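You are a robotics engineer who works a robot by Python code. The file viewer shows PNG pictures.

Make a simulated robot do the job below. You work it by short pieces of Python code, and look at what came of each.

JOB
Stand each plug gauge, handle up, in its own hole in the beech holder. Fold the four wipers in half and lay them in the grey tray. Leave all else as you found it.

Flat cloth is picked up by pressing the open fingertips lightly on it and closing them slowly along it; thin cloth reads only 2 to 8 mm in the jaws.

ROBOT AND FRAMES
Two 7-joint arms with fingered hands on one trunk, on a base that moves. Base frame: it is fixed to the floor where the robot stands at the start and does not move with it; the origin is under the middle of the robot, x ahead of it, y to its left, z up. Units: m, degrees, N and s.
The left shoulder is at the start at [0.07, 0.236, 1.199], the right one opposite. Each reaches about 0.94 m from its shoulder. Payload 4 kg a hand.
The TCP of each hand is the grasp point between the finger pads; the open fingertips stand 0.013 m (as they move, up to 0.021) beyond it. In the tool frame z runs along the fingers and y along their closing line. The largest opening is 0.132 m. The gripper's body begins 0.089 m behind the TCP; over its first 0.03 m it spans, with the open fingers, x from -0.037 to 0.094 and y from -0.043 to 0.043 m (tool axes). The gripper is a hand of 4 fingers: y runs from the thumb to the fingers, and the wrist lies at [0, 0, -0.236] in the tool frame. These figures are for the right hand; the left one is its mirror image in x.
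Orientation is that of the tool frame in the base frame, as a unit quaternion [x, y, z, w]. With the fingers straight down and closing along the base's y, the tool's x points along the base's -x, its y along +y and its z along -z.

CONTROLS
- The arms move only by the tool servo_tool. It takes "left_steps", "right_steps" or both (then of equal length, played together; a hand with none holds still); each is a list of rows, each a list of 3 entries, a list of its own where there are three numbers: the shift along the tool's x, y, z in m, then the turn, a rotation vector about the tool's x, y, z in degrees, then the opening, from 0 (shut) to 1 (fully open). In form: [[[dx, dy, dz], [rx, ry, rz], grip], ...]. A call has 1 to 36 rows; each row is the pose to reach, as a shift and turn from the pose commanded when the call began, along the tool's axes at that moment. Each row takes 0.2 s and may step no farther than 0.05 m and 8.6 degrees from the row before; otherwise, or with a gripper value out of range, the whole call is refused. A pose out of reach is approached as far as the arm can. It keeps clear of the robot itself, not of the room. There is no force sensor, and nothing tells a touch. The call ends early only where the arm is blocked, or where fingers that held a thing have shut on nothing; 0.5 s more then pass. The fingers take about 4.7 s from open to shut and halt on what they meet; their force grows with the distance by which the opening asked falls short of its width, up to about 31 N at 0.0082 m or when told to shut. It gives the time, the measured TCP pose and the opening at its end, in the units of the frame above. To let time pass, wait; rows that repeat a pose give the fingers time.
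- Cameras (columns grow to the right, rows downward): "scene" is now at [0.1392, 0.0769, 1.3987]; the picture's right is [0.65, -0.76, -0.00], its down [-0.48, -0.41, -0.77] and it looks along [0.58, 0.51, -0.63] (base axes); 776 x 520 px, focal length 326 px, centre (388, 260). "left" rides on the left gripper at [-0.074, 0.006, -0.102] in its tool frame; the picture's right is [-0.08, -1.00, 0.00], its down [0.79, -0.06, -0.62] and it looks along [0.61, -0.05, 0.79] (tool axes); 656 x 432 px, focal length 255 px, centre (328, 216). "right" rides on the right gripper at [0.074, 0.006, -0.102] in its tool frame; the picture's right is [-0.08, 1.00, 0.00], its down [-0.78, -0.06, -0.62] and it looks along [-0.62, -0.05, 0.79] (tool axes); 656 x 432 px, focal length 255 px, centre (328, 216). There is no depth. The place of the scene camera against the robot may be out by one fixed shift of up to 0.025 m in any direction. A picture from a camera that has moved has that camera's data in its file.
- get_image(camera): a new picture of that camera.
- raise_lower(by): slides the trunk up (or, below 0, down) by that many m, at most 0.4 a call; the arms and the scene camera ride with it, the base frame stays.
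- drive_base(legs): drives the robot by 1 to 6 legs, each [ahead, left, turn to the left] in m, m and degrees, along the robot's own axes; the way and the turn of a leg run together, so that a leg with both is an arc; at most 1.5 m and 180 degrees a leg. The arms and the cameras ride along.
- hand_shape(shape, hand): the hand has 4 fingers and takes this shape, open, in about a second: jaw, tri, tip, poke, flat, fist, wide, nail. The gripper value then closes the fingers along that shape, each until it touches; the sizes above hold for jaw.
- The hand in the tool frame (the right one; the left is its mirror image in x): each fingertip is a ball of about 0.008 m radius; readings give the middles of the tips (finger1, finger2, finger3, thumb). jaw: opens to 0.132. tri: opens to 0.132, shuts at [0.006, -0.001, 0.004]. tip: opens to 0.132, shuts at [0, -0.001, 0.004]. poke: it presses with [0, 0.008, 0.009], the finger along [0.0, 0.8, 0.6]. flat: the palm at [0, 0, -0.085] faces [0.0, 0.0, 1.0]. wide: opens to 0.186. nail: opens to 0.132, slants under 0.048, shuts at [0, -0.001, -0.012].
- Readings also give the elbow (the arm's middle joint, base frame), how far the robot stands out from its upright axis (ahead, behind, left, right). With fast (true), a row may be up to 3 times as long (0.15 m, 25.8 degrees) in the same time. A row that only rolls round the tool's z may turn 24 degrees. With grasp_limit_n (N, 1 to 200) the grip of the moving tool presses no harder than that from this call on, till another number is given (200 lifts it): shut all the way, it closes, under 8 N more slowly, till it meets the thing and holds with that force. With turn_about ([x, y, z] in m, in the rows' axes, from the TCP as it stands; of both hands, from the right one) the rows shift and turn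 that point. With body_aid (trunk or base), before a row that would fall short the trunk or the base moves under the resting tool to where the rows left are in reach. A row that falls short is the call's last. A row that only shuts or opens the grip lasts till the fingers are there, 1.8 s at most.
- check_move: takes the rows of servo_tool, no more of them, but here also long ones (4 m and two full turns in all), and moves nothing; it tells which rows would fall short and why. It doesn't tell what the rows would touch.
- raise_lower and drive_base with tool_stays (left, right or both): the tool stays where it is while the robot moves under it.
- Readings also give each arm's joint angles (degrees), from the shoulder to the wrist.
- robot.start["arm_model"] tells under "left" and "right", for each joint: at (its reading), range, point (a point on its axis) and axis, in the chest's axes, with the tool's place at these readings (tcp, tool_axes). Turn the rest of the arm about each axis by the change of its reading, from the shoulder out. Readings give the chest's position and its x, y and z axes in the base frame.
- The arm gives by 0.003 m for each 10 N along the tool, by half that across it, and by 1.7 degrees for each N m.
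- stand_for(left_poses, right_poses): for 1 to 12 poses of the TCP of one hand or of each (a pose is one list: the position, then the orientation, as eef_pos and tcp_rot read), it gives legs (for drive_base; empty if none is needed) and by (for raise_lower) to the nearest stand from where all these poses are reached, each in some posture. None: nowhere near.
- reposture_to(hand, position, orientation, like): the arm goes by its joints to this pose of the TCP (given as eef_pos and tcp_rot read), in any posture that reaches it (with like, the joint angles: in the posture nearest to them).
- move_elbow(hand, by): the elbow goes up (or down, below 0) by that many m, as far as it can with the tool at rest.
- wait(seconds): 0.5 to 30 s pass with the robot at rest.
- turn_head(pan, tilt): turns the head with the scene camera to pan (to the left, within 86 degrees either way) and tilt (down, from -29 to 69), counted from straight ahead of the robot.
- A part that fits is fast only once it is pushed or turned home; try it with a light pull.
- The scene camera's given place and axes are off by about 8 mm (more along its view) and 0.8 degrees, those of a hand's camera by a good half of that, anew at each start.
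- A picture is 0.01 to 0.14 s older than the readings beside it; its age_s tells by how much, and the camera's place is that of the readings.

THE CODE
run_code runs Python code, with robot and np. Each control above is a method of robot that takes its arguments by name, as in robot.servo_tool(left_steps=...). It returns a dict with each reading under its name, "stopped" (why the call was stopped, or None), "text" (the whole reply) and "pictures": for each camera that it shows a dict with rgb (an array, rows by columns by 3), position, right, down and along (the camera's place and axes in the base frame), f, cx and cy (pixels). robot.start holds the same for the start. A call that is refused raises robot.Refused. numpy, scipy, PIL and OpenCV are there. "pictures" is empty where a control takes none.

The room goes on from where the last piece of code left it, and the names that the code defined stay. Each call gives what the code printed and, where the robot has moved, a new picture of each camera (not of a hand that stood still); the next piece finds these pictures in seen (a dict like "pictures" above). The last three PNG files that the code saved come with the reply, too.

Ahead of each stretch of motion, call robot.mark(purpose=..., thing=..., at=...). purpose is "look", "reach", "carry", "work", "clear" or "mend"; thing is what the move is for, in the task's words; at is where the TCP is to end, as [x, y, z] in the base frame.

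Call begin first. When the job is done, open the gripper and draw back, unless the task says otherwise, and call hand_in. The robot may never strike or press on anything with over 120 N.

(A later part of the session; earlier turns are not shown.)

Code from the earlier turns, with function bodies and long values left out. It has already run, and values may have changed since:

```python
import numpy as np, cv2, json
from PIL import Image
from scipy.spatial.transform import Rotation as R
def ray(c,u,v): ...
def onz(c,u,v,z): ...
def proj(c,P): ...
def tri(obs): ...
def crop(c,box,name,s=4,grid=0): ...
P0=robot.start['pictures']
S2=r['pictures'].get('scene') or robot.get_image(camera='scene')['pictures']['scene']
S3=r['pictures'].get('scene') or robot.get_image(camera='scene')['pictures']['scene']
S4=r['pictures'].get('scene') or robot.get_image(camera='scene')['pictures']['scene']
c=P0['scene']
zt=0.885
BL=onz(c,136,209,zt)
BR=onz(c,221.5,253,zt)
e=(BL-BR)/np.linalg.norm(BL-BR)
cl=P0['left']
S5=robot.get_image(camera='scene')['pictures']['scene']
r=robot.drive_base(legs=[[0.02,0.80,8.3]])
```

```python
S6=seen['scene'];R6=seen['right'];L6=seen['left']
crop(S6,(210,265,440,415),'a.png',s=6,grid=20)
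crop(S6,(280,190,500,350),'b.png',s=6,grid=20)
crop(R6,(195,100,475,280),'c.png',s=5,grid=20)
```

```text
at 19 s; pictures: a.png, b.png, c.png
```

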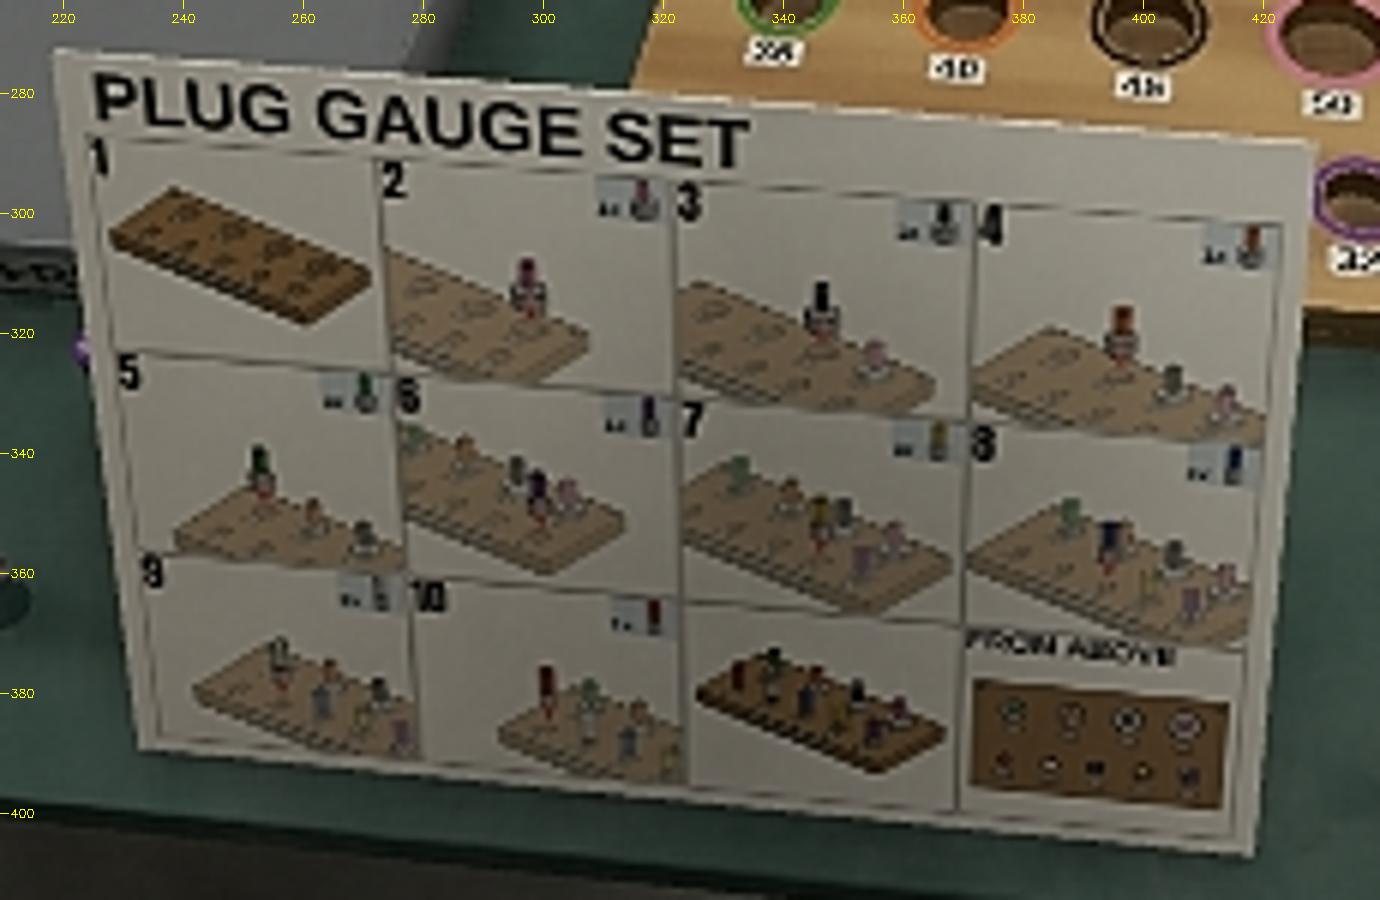

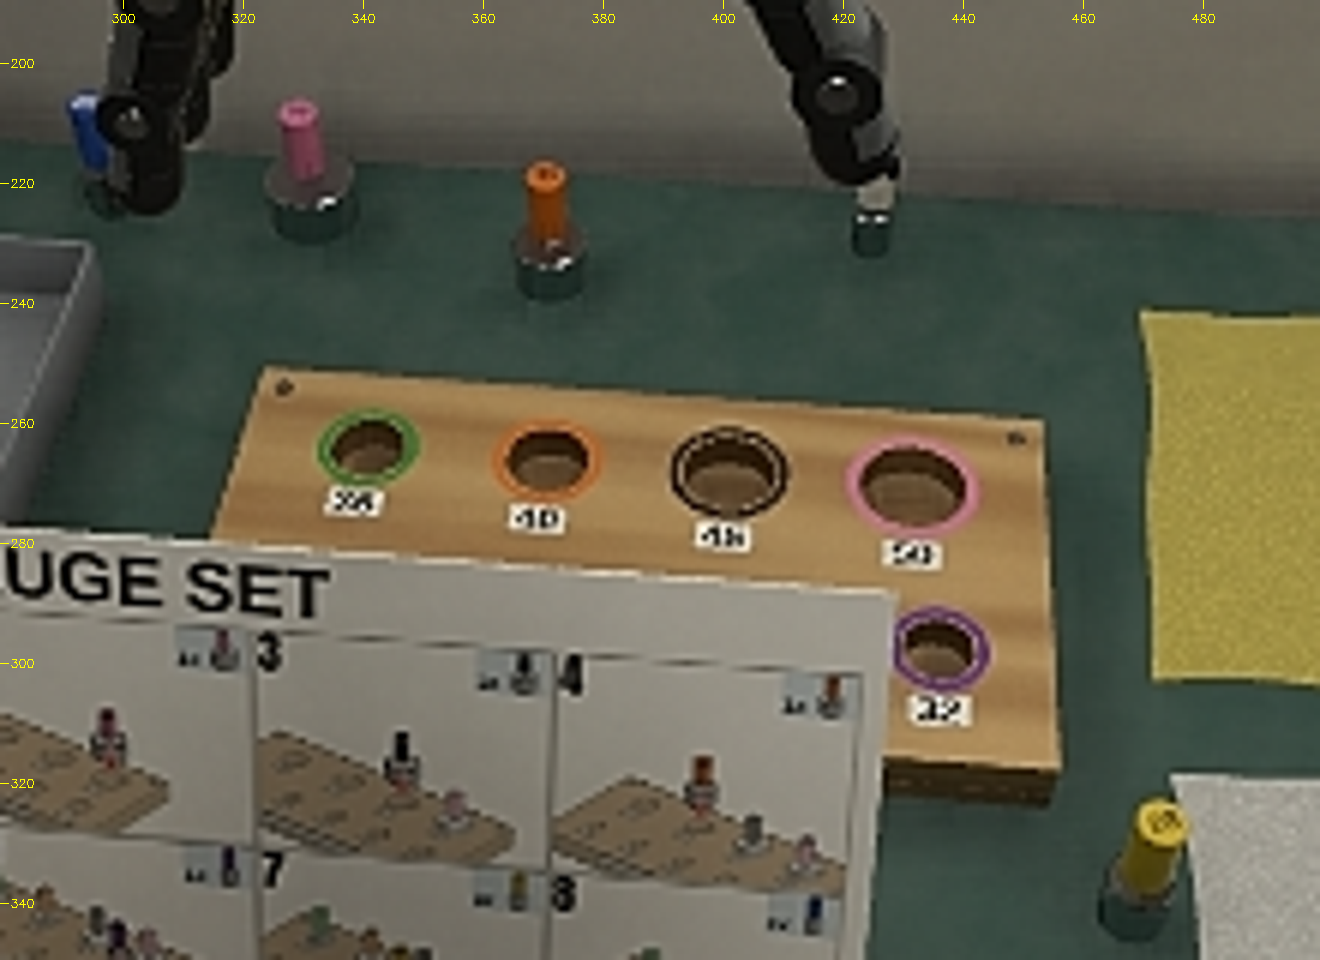

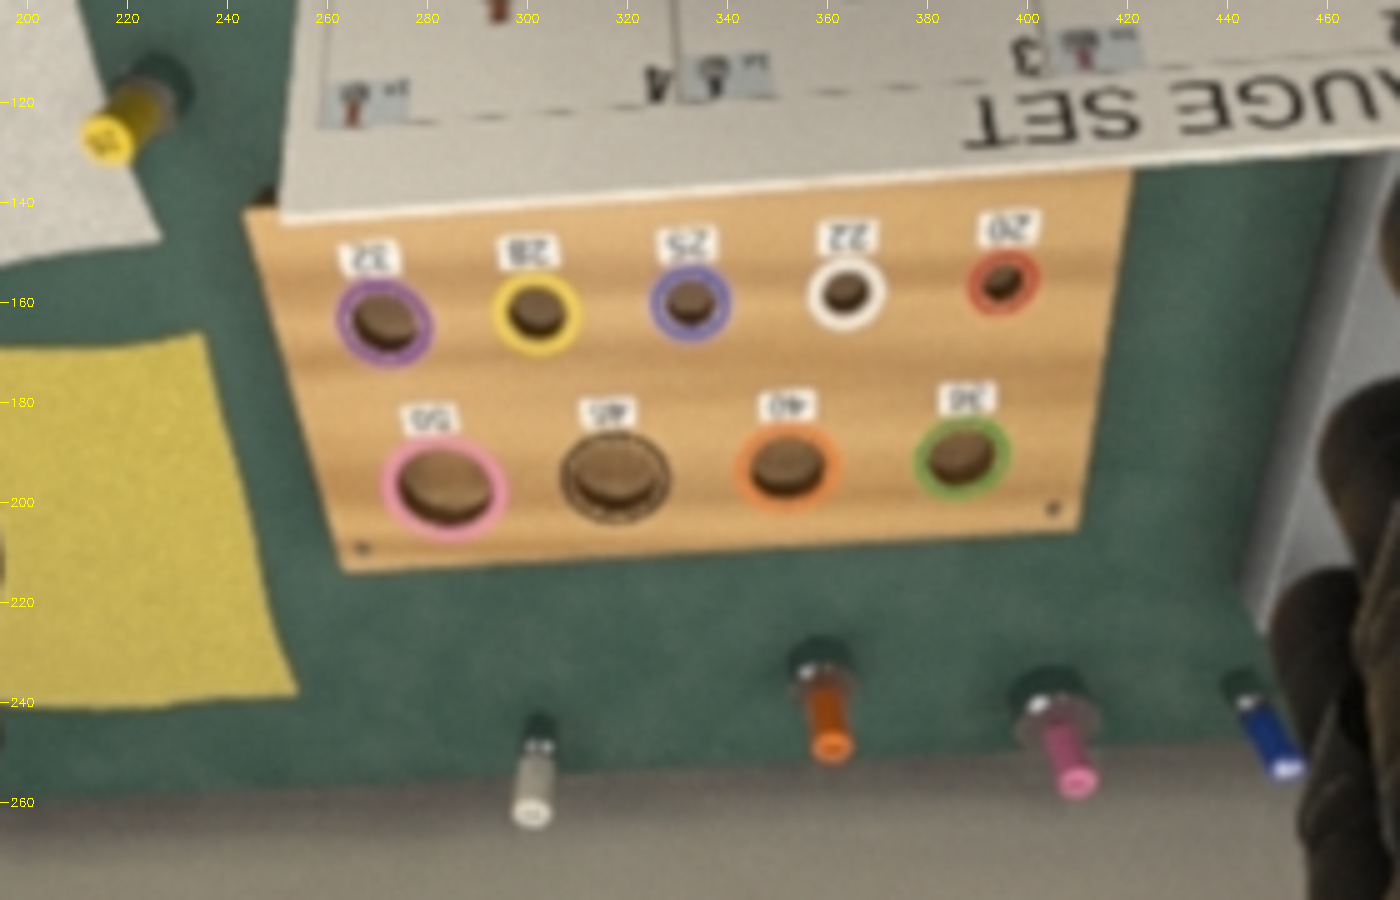

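```python
crop(S6,(90,200,310,400),'a.png',s=5,grid=20)
crop(S5,(0,190,200,410),'b.png',s=5,grid=20)
crop(R6,(480,0,656,140),'c.png',s=6,grid=20)
```

```text
at 19 s; pictures: a.png, b.png, c.png
```

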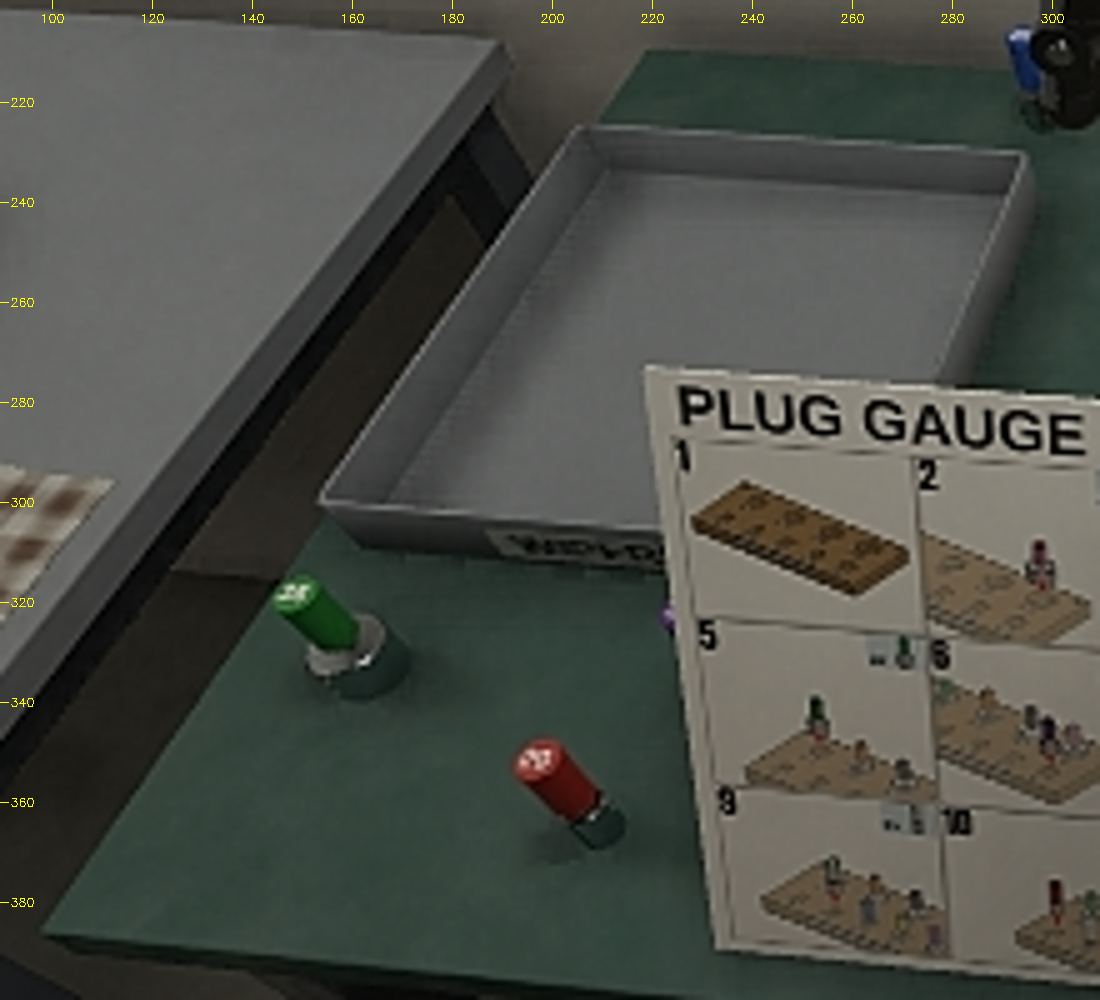

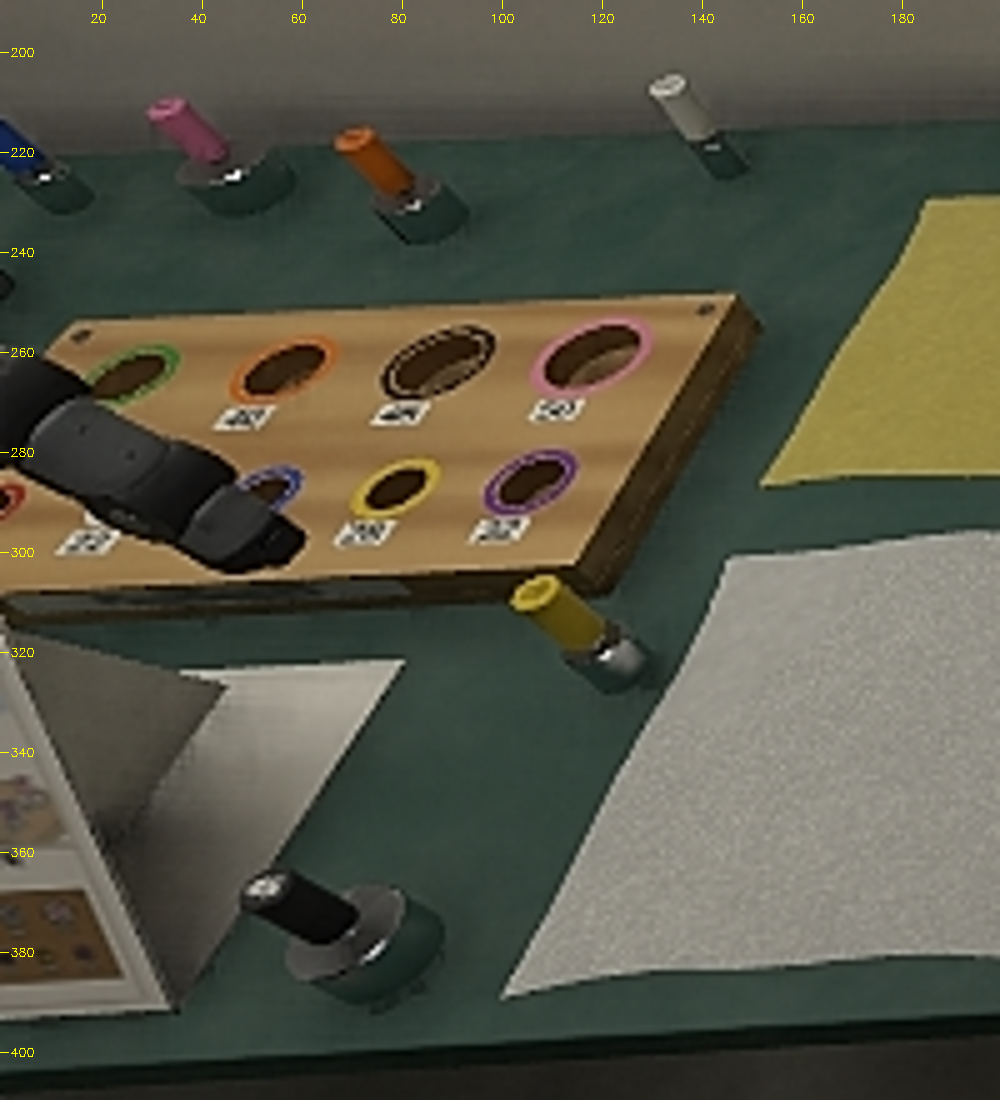

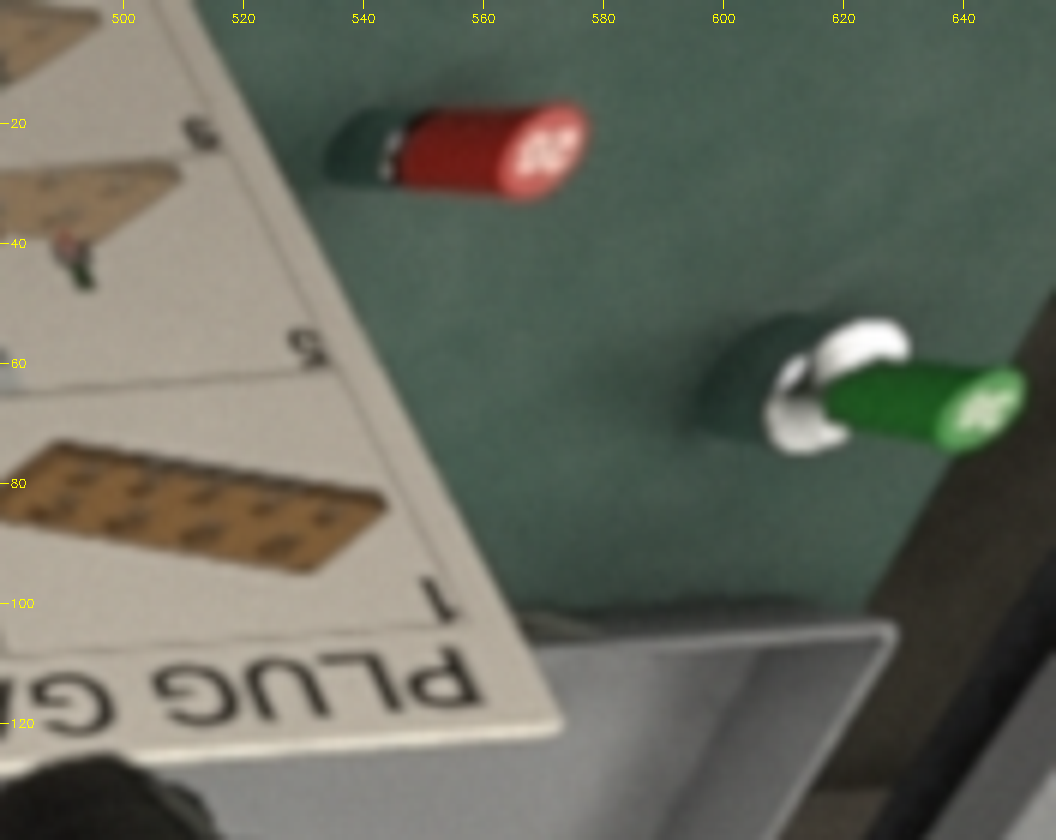

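```python
from scipy.optimize import least_squares
IM={}  # name -> (camera, picture)
OBS=[] # (image, feature, u, v, sigma)
def addobs(name,cam,pic,d,box=(0,0),s=1,sig=0.5):
    IM[name]=(cam,pic)
    for k,(x,y) in d.items():
        OBS.append((name,k,x/s+box[0],y/s+box[1],sig))
addobs('S6','scene',S6,dict(hFL=(265,366),hFR=(1043,421),hNR=(1060,768),scL=(284,387),scR=(1016,438),h36=(368,447),h40=(546,460),h45=(729,473),h50=(912,486),h32=(940,648),t50=(297,111),t40=(545,174),t28=(1163,820),yFL=(1139,309),yNL=(1152,680),wFL=(1169,773),cTR=(897,592)),(280,190),6)
addobs('R6','right',R6,dict(hFL=(1077,527),hFR=(343,573),hNR=(244,209),scL=(1053,509),scR=(362,548),h36=(961,457),h40=(788,467),h45=(615,477),h50=(445,488),h32=(384,322),h28=(537,312),h25=(691,302),h22=(846,292),h20=(1003,282),t22=(532,813),t40=(832,746),t50=(1077,783),t25=(1287,768),t28=(106,139),yFL=(299,695),yNL=(204,332),wFL=(163,241),cTR=(279,224)),(195,100),5)
addobs('R6','right',R6,dict(t20=(543,151),t36=(980,410),cTL=(564,733),trNL=(898,624)),(480,0),6)
addobs('S6','scene',S6,dict(t20=(537,761),t36=(294,594),cTL=(645,366),trNL=(319,498),t25=(1021,34)),(90,200),5)
addobs('S5','scene',S5,dict(t50=(167,107),t40=(354,137),t22=(667,85),t28=(536,592),t45=(265,887),hFL=(75,319),hFR=(736,293),hNR=(574,564),scL=(81,336),scR=(705,309),h40=(283,370),h45=(438,363),h50=(591,357),h28=(395,488),h32=(531,482),yFL=(925,199),yNL=(759,487),wFL=(727,559),wNL=(499,999),cBR=(177,1012)),(0,190),5)
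addobs('S6','scene',S6,dict(cBR=(1253,856)),(210,265),6)
crop(S6,(430,220,776,460),'a.png',s=4,grid=20)
crop(R6,(0,0,290,280),'b.png',s=4,grid=20)
crop(S5,(90,195,370,400),'c.png',s=5,grid=20)
```

```text
at 19 s; pictures: a.png, b.png, c.png
```

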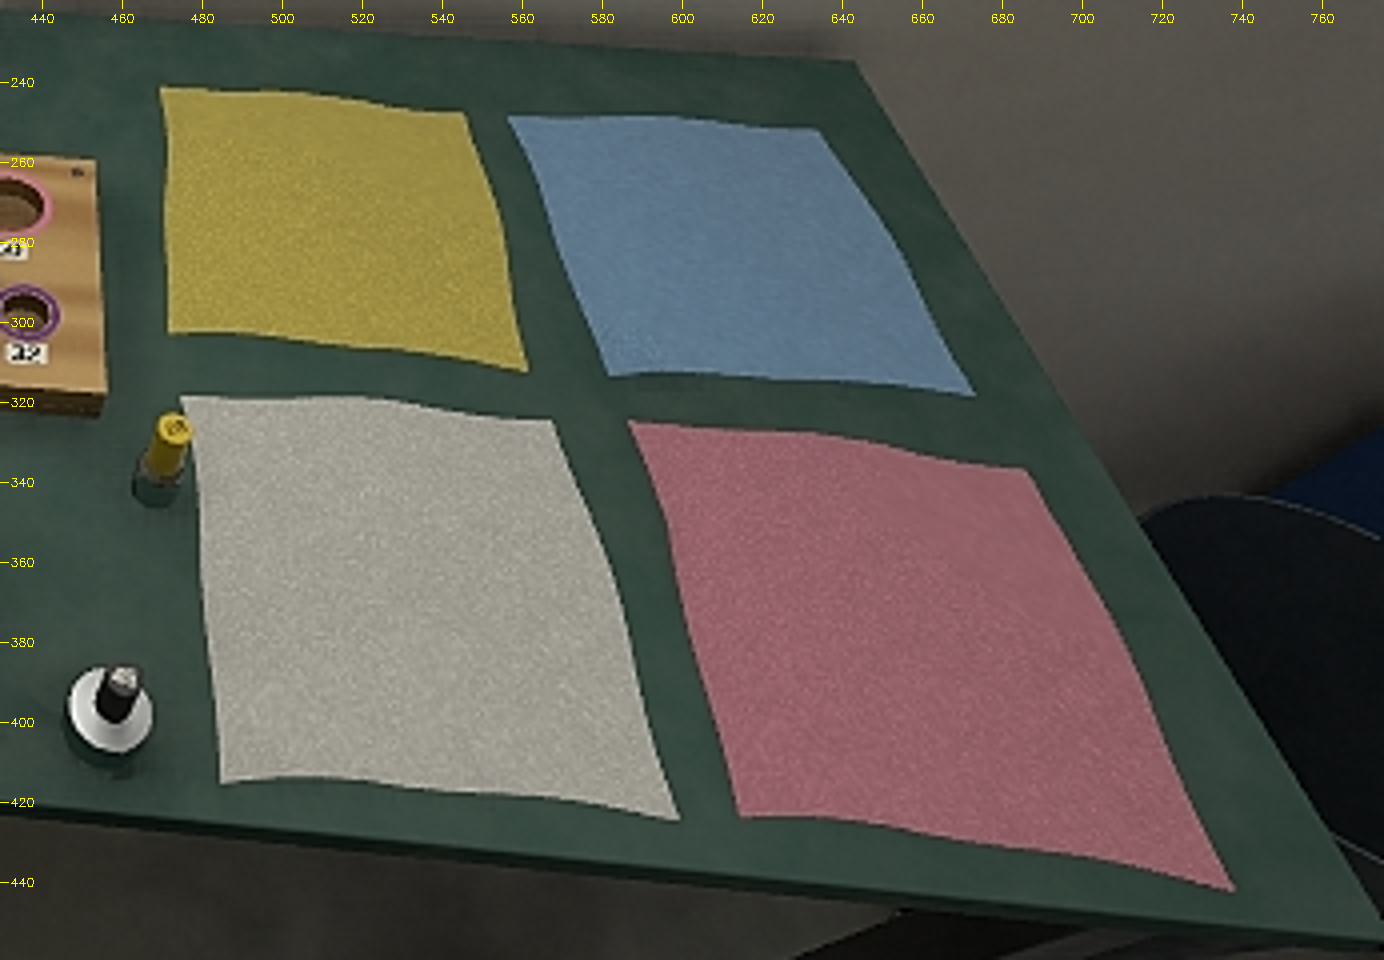

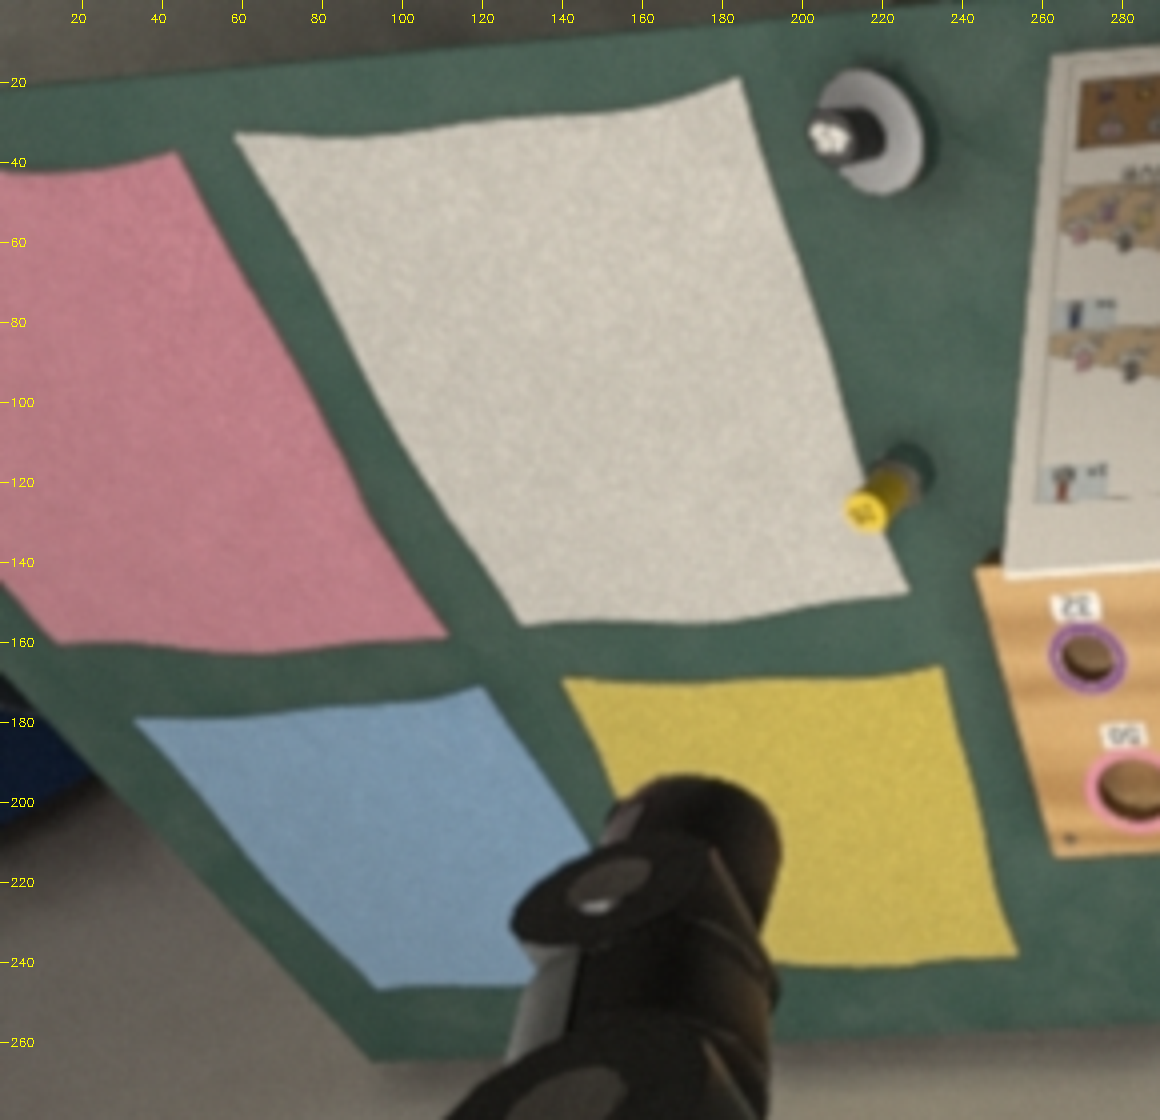

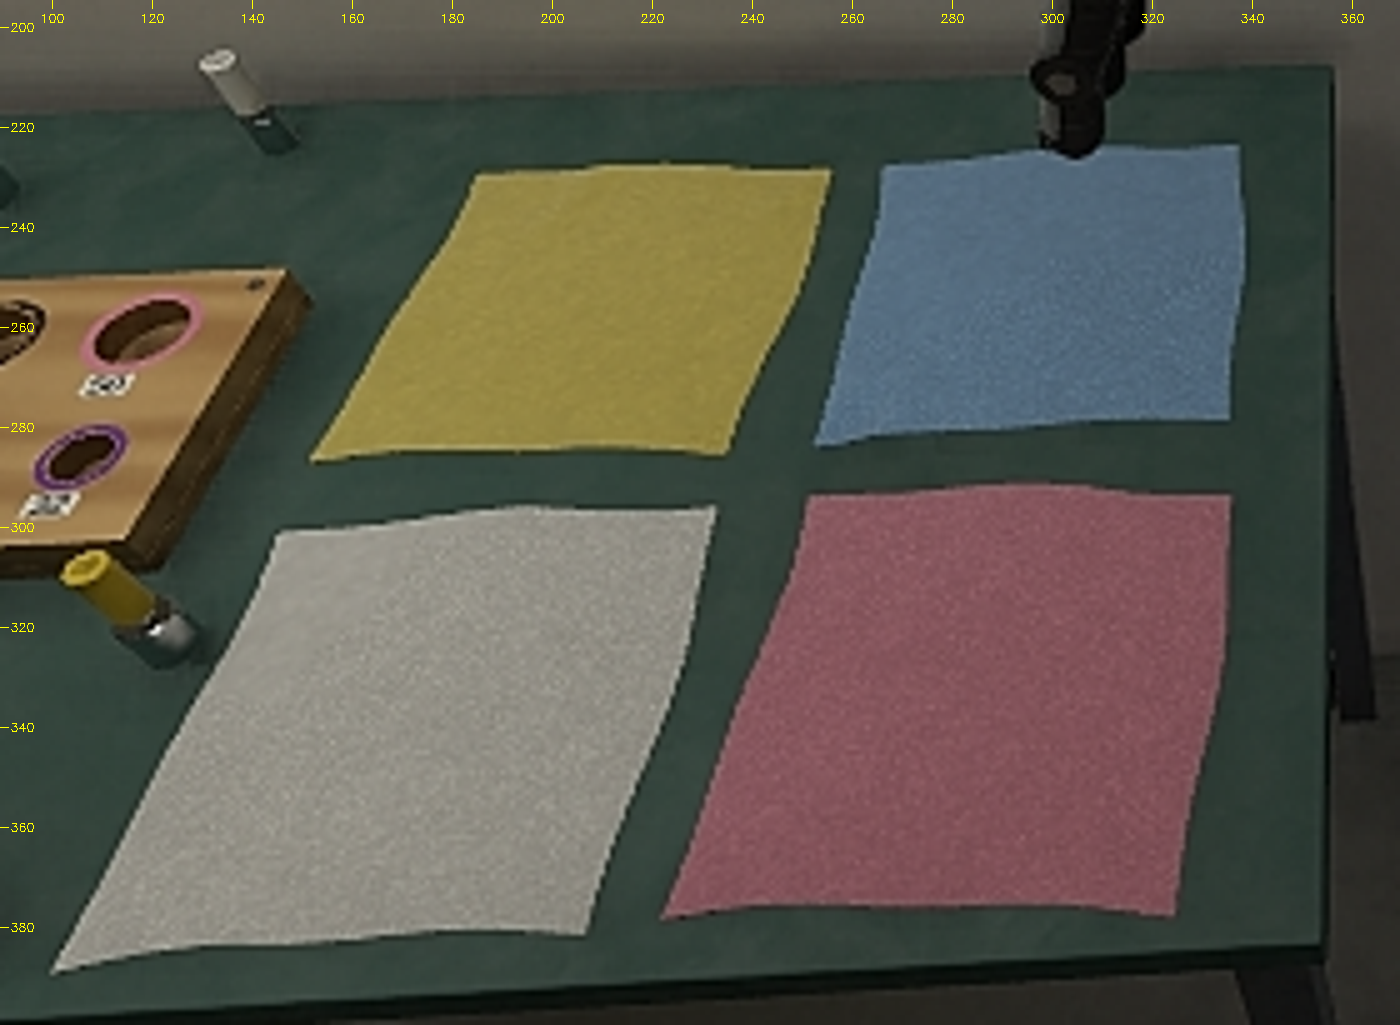

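```python
addobs('S6','scene',S6,dict(yFR=(466,113),yNR=(528,373),bFL=(507,116),bFR=(819,130),bNL=(610,377),bNR=(977,396),wFR=(553,421),wNR=(681,821),wNL=(221,783),pFL=(627,421),pFR=(1026,470),pNL=(739,817),pNR=(1237,892),tabFR=(855,61),t45=(123,679)),(430,220),4)
addobs('R6','right',R6,dict(wNL=(741,76),wNR=(232,131),wFR=(523,627),pNL=(177,150),pFL=(450,637),pFR=(56,644),yNR=(561,677),bNL=(483,686),bNR=(131,718),bFR=(377,990),tabFR=(372,1061),t45=(830,137)),(0,0),4)
addobs('S5','scene',S5,dict(yFR=(831,170),yNR=(727,456),bFL=(883,165),bFR=(1240,145),bNL=(814,447),bNR=(1229,419),wFR=(717,506),wNR=(586,936),pFL=(808,495),pFR=(1231,495),pNL=(661,920),pNR=(1175,916),tabFR=(1333,66),tabNR=(1322,942)),(90,195),5)
addobs('S6','scene',S6,dict(tabFL=(645,49),tabNL=(43,931)),(90,200),5)
addobs('R0','right',P0['right'],dict(pNR=(426,46),pFR=(414,215.5),bNR=(418,238),bFR=(421,312),tabNR=(363,45),tabFR=(397,332),pNL=(656,5)),sig=1.5)
addobs('L0','left',P0['left'],dict(wNL=(189,91),wNR=(435,67),pNL=(471,57)),sig=1.5)
addobs('L6','left',L6,dict(tabNL=(242,54),t20=(396,17)),sig=1.5)
def camcorr(c,prm):
    Rm=np.stack([c['right'],c['down'],c['along']],1)
    U,_,Vt=np.linalg.svd(Rm);Rm=U@Vt
    R2=Rm@R.from_rotvec(prm[:3]).as_matrix()
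    d=dict(c);d['position']=np.array(c['position'])+Rm@prm[3:6]
    d['right'],d['down'],d['along']=R2[:,0],R2[:,1],R2[:,2]
    return d
GROUP={'tab':['yFL','yFR','yNL','yNR','bFL','bFR','bNL','bNR','wFL','wFR','wNL','wNR','pFL','pFR','pNL','pNR','tabFR','tabFL','tabNR','tabNL'],
 'hold':['hFL','hFR','hNR','scL','scR','h50','h45','h40','h36','h32','h28','h25','h22','h20'],
 'top':['t50','t45','t40','t36','t32','t28','t25','t22','t20']}
def bundle(OBS,sp=0.002,sr=0.2,verbose=True):
    feats=sorted({o[1] for o in OBS}); ims=sorted({o[0] for o in OBS}); cams=['scene','right','left']
    gi={f:i for i,g in enumerate(GROUP) for f in GROUP[g]}
    z0=[0.885,0.915,0.96]
    X0=[]
    for f in feats:
        ob=[(IM[o[0]][1],o[2],o[3]) for o in OBS if o[1]==f]
        X0.append(onz(*ob[0],z0[gi[f]]) if f in gi else tri(ob)[0])
    nf=len(feats);ni=len(ims)
    x0=np.r_[np.zeros(18),np.zeros(6*ni),z0,np.ravel(X0)]
    byim={n:[o for o in OBS if o[0]==n] for n in ims}
    idx={n:np.array([feats.index(o[1]) for o in byim[n]]) for n in ims}
    uv={n:np.array([[o[2],o[3]] for o in byim[n]]) for n in ims}
    sg={n:np.array([o[4] for o in byim[n]]) for n in ims}
    gf=[i for i,f in enumerate(feats) if f in gi];gg=[gi[feats[i]] for i in gf]
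    def res(x,full=False):
        cp=x[:18].reshape(3,6);ip=x[18:18+6*ni].reshape(ni,6);zz=x[18+6*ni:21+6*ni];X=x[21+6*ni:].reshape(nf,3)
        r=[];det={}
        for i,n in enumerate(ims):
            c=camcorr(IM[n][1],cp[cams.index(IM[n][0])]+ip[i])
            e=proj(c,X[idx[n]])-uv[n];det[n]=e
            r.append((e/sg[n][:,None]).ravel())
        r.append(cp[0]/np.r_[[np.radians(.7)]*3,[.012]*3])
        r.append((cp[1:]/np.r_[[np.radians(.4)]*3,[.003]*3]).ravel())
        r.append((ip/np.r_[[np.radians(sr)]*3,[sp]*3]).ravel())
        r.append((X[gf,2]-zz[gg])/0.0007)
        if full: return cp,ip,zz,X,det
        return np.concatenate(r)
    s=least_squares(res,x0,x_scale=0.01,loss='soft_l1',f_scale=2)
    cp,ip,zz,X,det=res(s.x,True)
    if verbose:
        for k,c in zip(cams,cp): print(k,np.degrees(c[:3]),c[3:])
        print('z',zz)
        for i,n in enumerate(ims): print(n,'rms',np.sqrt((det[n]**2).mean()).round(2),np.degrees(ip[i,:3]).round(2),ip[i,3:],[(o[1],e.round(1).tolist()) for o,e in zip(byim[n],det[n]) if np.abs(e).max()>3*o[4]])
    return dict(zip(cams,cp)),dict(zip(ims,ip)),zz,dict(zip(feats,X))
CP,IP,ZZ,F=bundle(OBS)
tt=(F['tabNL']-F['tabNR'])[:2];tt/=np.linalg.norm(tt);TH=np.degrees(np.arctan2(-tt[0],tt[1]));print('heading',TH)
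O=F['tabNR'].copy();O[2]=0
RT=R.from_euler('z',TH,degrees=True).as_matrix()
def T(p): return (np.asarray(p)-O)@RT   # base -> table
def B(p): return np.asarray(p,float)@RT.T+O
for f in F: print(f,T(F[f]))
print('robot',T([-0.0436,0.8076,0]))
```

```text
scene [ 0.0373 -0.3204  0.1548] [0.002  0.0134 0.0052]
right [ 0.0614  0.4021 -0.1889] [ 0.0005 -0.0023  0.0016]
left [ 0.1112 -0.1352  0.2493] [ 0.0005  0.001  -0.004 ]
z [0.8597 0.8913 0.9343]
L0 rms 0.5 [ 0.01 -0.02  0.06] [ 0.0002  0.0005 -0.0012] []
L6 rms 0.33 [ 0.02 -0.01 -0.  ] [-0.     -0.     -0.0004] []
R0 rms 1.0 [ 0.14  0.15 -0.07] [-0.0008  0.0008 -0.001 ] []
R6 rms 0.21 [-0.12 -0.05  0.03] [ 0.001  -0.002   0.0018] []
S5 rms 0.22 [ 0.04  0.03 -0.01] [-0.0001  0.0006  0.0005] []
S6 rms 0.19 [-0.03 -0.05  0.02] [ 0.0002 -0.0003 -0.0004] []
heading 8.413194310990667
bFL [0.5468 0.3031 0.8597]
bFR [0.5546 0.0635 0.8596]
bNL [0.3046 0.2952 0.86  ]
bNR [0.3116 0.0581 0.8598]
cBR [0.0225 0.722  0.8604]
cTL [0.1628 1.1423 1.1089]
cTR [0.1641 0.7215 1.1078]
h20 [0.2977 0.9744 0.8913]
h22 [0.2976 0.9022 0.8913]
h25 [0.2975 0.8303 0.8913]
h28 [0.2976 0.7582 0.8914]
h32 [0.2978 0.6858 0.8913]
h36 [0.3919 0.9625 0.8913]
h40 [0.3917 0.8748 0.8913]
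h45 [0.3916 0.7863 0.8913]
h50 [0.3916 0.6986 0.8913]
hFL [0.4408 1.026  0.8913]
hFR [0.4404 0.635  0.8915]
hNR [0.24   0.6348 0.8912]
pFL [0.2715 0.293  0.8596]
pFR [0.2581 0.0535 0.8598]
pNL [0.0295 0.3072 0.8591]
pNR [0.0164 0.0687 0.8599]
scL [0.4272 1.0126 0.8914]
scR [0.4268 0.6482 0.8914]
t20 [0.0707 1.2211 0.9342]
t22 [0.5919 0.7206 0.9344]
t25 [0.5871 1.1525 0.9343]
t28 [0.1924 0.6036 0.9342]
t36 [0.1418 1.3796 0.9343]
t40 [0.5503 0.8947 0.9344]
t45 [0.0432 0.6408 0.9344]
t50 [0.59   1.035  0.9342]
tabFL [0.6359 1.4613 0.8597]
tabFR [0.6372 0.0031 0.8591]
tabNL [0.     1.4576 0.8597]
tabNR [0.     0.     0.8597]
trNL [0.2096 1.4208 0.911 ]
wFL [0.2629 0.5817 0.8597]
wFR [0.2671 0.3416 0.8598]
wNL [0.0198 0.5792 0.8596]
wNR [0.0237 0.3393 0.8599]
yFL [0.5552 0.5756 0.8599]
yFR [0.545  0.3363 0.8599]
yNL [0.3122 0.586  0.8595]
yNR [0.3027 0.3467 0.8595]
robot [-0.3685  0.7534  0.    ]
at 19 s; pictures: none, as the robot has not moved
```

```python
def cc(name): return camcorr(IM[name][1],CP[IM[name][0]]+IP[name])
s6=cc('S6');s5=cc('S5');r6=cc('R6');l6=cc('L6');l0=cc('L0')
for n,(x,y),z in [('NL',(319,498),.911),('FL',(579,125),.911),('FR',(1027,152),.911),('inFL',(609,170),.863),('inFR',(1000,197),.863),('outNL',(362,548),.86),('purple',(672,617),.934),('greytab',(500,40),.93)]:
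    print(n,T(onz(s6,x/5+90,y/5+200,z)))
for n,(x,y),z in [('foot',(404,660),.862),('strut',(229,686),.862),('strut',(229,686),.9)]:
    print(n,T(onz(s5,x/5,y/5+190,z)))
print('wall base',T(onz(s5,400,324,0)),T(onz(s5,440,322,0)))
for u,v in [(412,160),(440,165),(470,168)]:
    print('col',onz(l6,u,v,0.25)-[-0.0436,0.8076,0])
Image.fromarray(np.clip(L6['rgb']*1.8,0,255).astype(np.uint8)).resize((1312,864),Image.BICUBIC).save('a.png')
Image.fromarray(np.clip(P0['left']['rgb']*1.8,0,255).astype(np.uint8)).resize((1312,864),Image.BICUBIC).save('b.png')
def Q(yaw,hand='right'):
    # fingers down; yaw 0: camera toward the robot side (table axes)
    base=R.from_quat([0,1,0,0]) if hand=='right' else R.from_quat([1,0,0,0])
    return R.from_euler('z',TH+yaw,degrees=True)*base
for hand in ['right','left']:
  for g in ['t50','t22','t25','t40']:
    p=F[g].copy();p[2]=0.915
    r=robot.stand_for(**{hand+'_poses':[list(p)+list(Q(0,hand).as_quat())]})
    print(hand,g,r['text'])
```

```text
NL [0.2103 1.4217 0.911 ]
FL [0.5006 1.422  0.911 ]
FR [0.5021 1.1286 0.911 ]
inFL [0.509  1.4265 0.863 ]
inFR [0.5079 1.1591 0.863 ]
outNL [0.2124 1.4273 0.86  ]
purple [0.1468 1.1924 0.934 ]
greytab [0.556  1.4951 0.93  ]
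foot [0.2045 0.722  0.862 ]
strut [0.1938 0.8044 0.862 ]
strut [0.169  0.7602 0.9   ]
wall base [ 0.66 -0.18  0.  ] [ 0.6596 -0.407   0.    ]
col [-0.086   0.1069  0.25  ]
col [-0.0787 -0.0355  0.25  ]
col [-0.0593 -0.185   0.25  ]
right t50 legs: [[0.375, 0.225, 0.0], [0.0, 0.0, 15.0]]
by: -0.1
right t22 legs: [[0.375, 0.075, 0.0]]
by: -0.1
right t25 legs: [[0.375, 0.3, 0.0], [0.0, 0.0, 15.0]]
by: -0.1
right t40 legs: [[0.375, 0.15, 0.0]]
by: -0.1
left t50 legs: [[0.375, 0.0, 0.0]]
by: -0.1
left t22 legs: [[0.375, -0.15, 0.0]]
by: -0.1
left t25 legs: [[0.375, 0.075, 0.0]]
by: -0.1
left t40 legs: [[0.375, 0.0, 0.0]]
by: 0.0
at 19 s; pictures: scene, a.png, b.png
```

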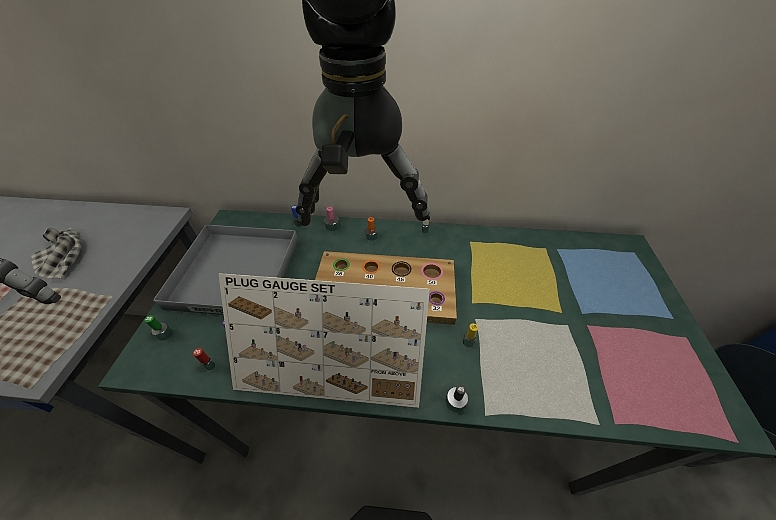

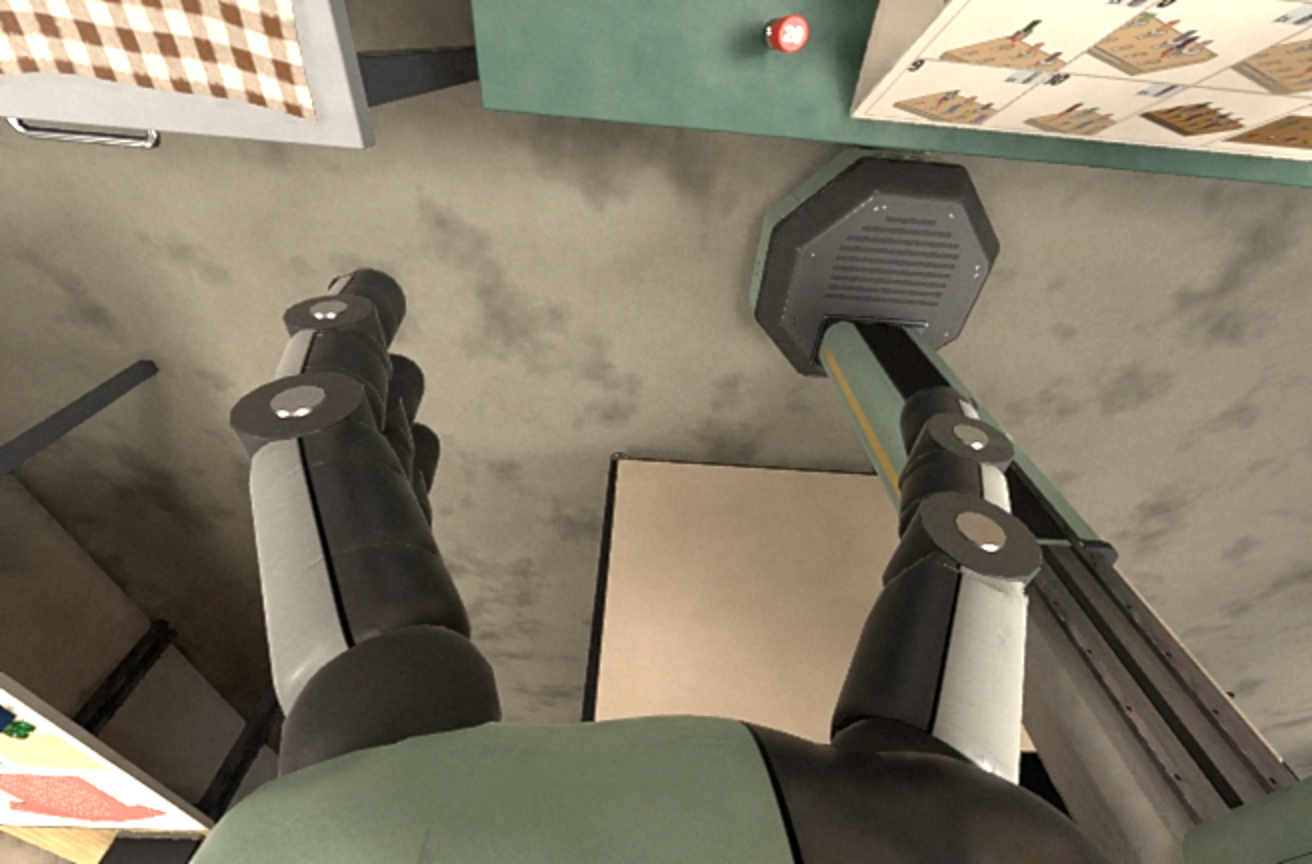

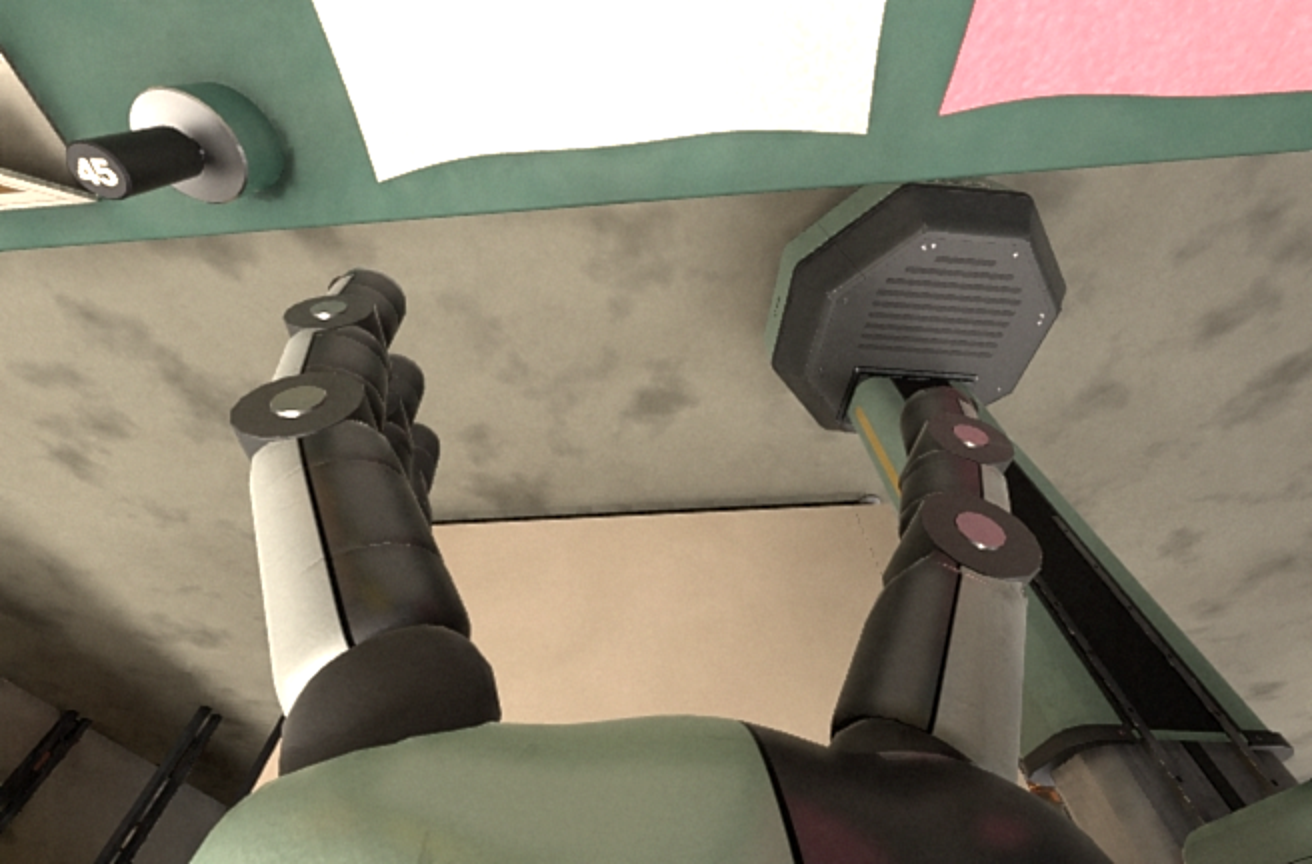

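```python
AM=robot.start['arm_model']
def fk(hand,q):
    m=AM[hand];Rr=np.eye(3);t=np.zeros(3);pts=[]
    for i in range(7):
        p=np.array(m['point'][i]);a=np.array(m['axis'][i]);a=a/np.linalg.norm(a)
        pts.append(Rr@p+t)
        Ri=R.from_rotvec(a*np.radians(q[i]-m['at'][i])).as_matrix()
        t=Rr@(p-Ri@p)+t;Rr=Rr@Ri
    return Rr@np.array(m['tcp'])+t,Rr@np.array(m['tool_axes']).T,np.array(pts)
def ik(hand,p,Rm,q0,wel=None):
    lo,hi=np.array(AM[hand]['range']).T
    def res(q):
        pp,RR,pts=fk(hand,q)
        r=[(pp-p)*1000,np.degrees(R.from_matrix(RR@Rm.T).as_rotvec())*5,((q-(lo+hi)/2)/((hi-lo)/2))**3*0.5]
        if wel is not None: r.append([(pts[3][2]-wel)*20])
        return np.concatenate(r)
    s=least_squares(res,np.clip(q0,lo+1,hi-1),bounds=(lo,hi))
    return s.x,np.linalg.norm(s.fun[:6]),fk(hand,s.x)[2][3]
print(fk('left',[4.2,137.6,-24.4,113.5,-52.7,35.8,-156.1])[0])
HOLE={k:T(F['h%d'%k]) for k in [50,45,40,36,32,28,25,22,20]}
GA={k:T(F['t%d'%k]) for k in [50,45,40,36,28,25,22,20]};GA[32]=np.array([.147,1.18,.934])
def Qt(yaw,hand):
    base=R.from_quat([0,1,0,0]) if hand=='right' else R.from_quat([1,0,0,0])
    return (R.from_euler('z',yaw,degrees=True)*base)
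rng=np.random.default_rng(0)
def sols(hand,p,Rm,n=8):
    lo,hi=np.array(AM[hand]['range']).T;out=[]
    for i in range(n):
        q,e,el=ik(hand,p,Rm,rng.uniform(lo,hi)*.7+(lo+hi)/2*.3)
        if e<1 and not any(np.abs(q-o[0]).max()<8 for o in out): out.append((q,el))
    return out
stand=np.array([-0.04,0.86,1.42])
for k,h in [(50,'left'),(45,'right'),(40,'right'),(36,'left'),(32,'left'),(28,'right'),(25,'left'),(22,'right'),(20,'left')]:
    for nm,P in [('g',GA[k]),('h',HOLE[k])]:
        p=np.array([P[0],P[1],0.92])-stand
        print(k,h,nm,[(q.round(0).tolist(),(el+stand).round(2).tolist()) for q,el in sols(h,p,Qt(0,h).as_matrix(),5)])
```

```text
[ 0.3521  0.5474 -0.166 ]
50 left g [([80.0, 16.0, -111.0, 52.0, -65.0, 6.0, 40.0], [0.36, 1.16, 1.35]), ([34.0, -3.0, 3.0, 62.0, -37.0, -97.0, -54.0], [0.25, 1.08, 1.15])]
50 left h [([19.0, -18.0, -48.0, 74.0, 14.0, -101.0, -53.0], [0.15, 0.96, 1.12]), ([76.0, -18.0, -110.0, 62.0, -70.0, -5.0, 81.0], [0.34, 0.96, 1.33])]
45 right g []
45 right h [([6.0, 4.0, -33.0, 105.0, 20.0, -109.0, -77.0], [0.09, 0.62, 1.08]), ([83.0, 19.0, -116.0, 100.0, -63.0, -12.0, 81.0], [0.36, 0.54, 1.36])]
40 right g [([78.0, -12.0, -114.0, 38.0, -67.0, 9.0, 54.0], [0.35, 0.72, 1.34])]
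40 right h [([12.0, -2.0, -43.0, 96.0, 22.0, -107.0, -69.0], [0.12, 0.66, 1.09]), ([82.0, 4.0, -116.0, 90.0, -64.0, -8.0, 86.0], [0.37, 0.62, 1.36])]
36 left g [([6.0, 106.0, -71.0, 120.0, -25.0, -11.0, 11.0], [0.03, 1.44, 1.49]), ([12.0, -13.0, 89.0, 119.0, -39.0, -110.0, -142.0], [0.1, 1.04, 1.08])]
36 left h [([82.0, 24.0, -116.0, 103.0, -63.0, -13.0, 77.0], [0.35, 1.21, 1.36]), ([4.0, 5.0, -28.0, 107.0, 20.0, -109.0, -81.0], [0.08, 1.11, 1.08])]
32 left g [([87.0, -9.0, 145.0, 139.0, 48.0, -41.0, 65.0], [0.37, 1.05, 1.38]), ([19.0, 82.0, -71.0, 139.0, -56.0, -42.0, 41.0], [0.06, 1.43, 1.35])]
32 left h [([12.0, -14.0, -61.0, 86.0, 17.0, -104.0, -45.0], [0.11, 0.99, 1.1]), ([75.0, -20.0, -111.0, 77.0, -71.0, -10.0, 97.0], [0.33, 0.95, 1.33])]
28 right g [([61.0, 62.0, -108.0, 137.0, -67.0, -40.0, 68.0], [0.19, 0.33, 1.32]), ([-35.0, 21.0, -16.0, 137.0, 43.0, -101.0, -107.0], [-0.14, 0.51, 1.13])]
28 right h [([81.0, 24.0, -119.0, 118.0, -64.0, -22.0, 91.0], [0.35, 0.51, 1.36])]
25 left g [([86.0, -14.0, 127.0, 58.0, 55.0, 16.0, 129.0], [0.37, 1.04, 1.38]), ([79.0, 28.0, -110.0, 54.0, -64.0, 7.0, 29.0], [0.34, 1.23, 1.35])]
25 left h [([4.0, 4.0, -52.0, 109.0, 18.0, -109.0, -55.0], [0.07, 1.09, 1.07]), ([81.0, 1.0, -118.0, 104.0, -65.0, -15.0, 102.0], [0.37, 1.07, 1.36])]
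22 right g [([36.0, -5.0, 0.0, 58.0, -43.0, -96.0, -44.0], [0.26, 0.65, 1.16]), ([92.0, -23.0, 147.0, 59.0, 39.0, 27.0, 132.0], [0.35, 0.74, 1.41]), ([80.0, 10.0, -112.0, 49.0, -65.0, 7.0, 42.0], [0.37, 0.59, 1.35])]
22 right h [([81.0, -1.0, -117.0, 102.0, -65.0, -14.0, 102.0], [0.37, 0.66, 1.35]), ([5.0, 2.0, -53.0, 107.0, 17.0, -109.0, -53.0], [0.08, 0.63, 1.07])]
20 left g [([-3.0, 97.0, -74.0, 141.0, -18.0, -41.0, 15.0], [0.04, 1.44, 1.44]), ([78.0, 14.0, 143.0, 140.0, 62.0, -45.0, 32.0], [0.35, 1.2, 1.33])]
20 left h [([80.0, 27.0, -119.0, 119.0, -64.0, -23.0, 89.0], [0.34, 1.23, 1.35]), ([-9.0, 13.0, -33.0, 122.0, 21.0, -108.0, -75.0], [0.0, 1.16, 1.08])]
at 19 s; pictures: none, as the robot has not moved
```

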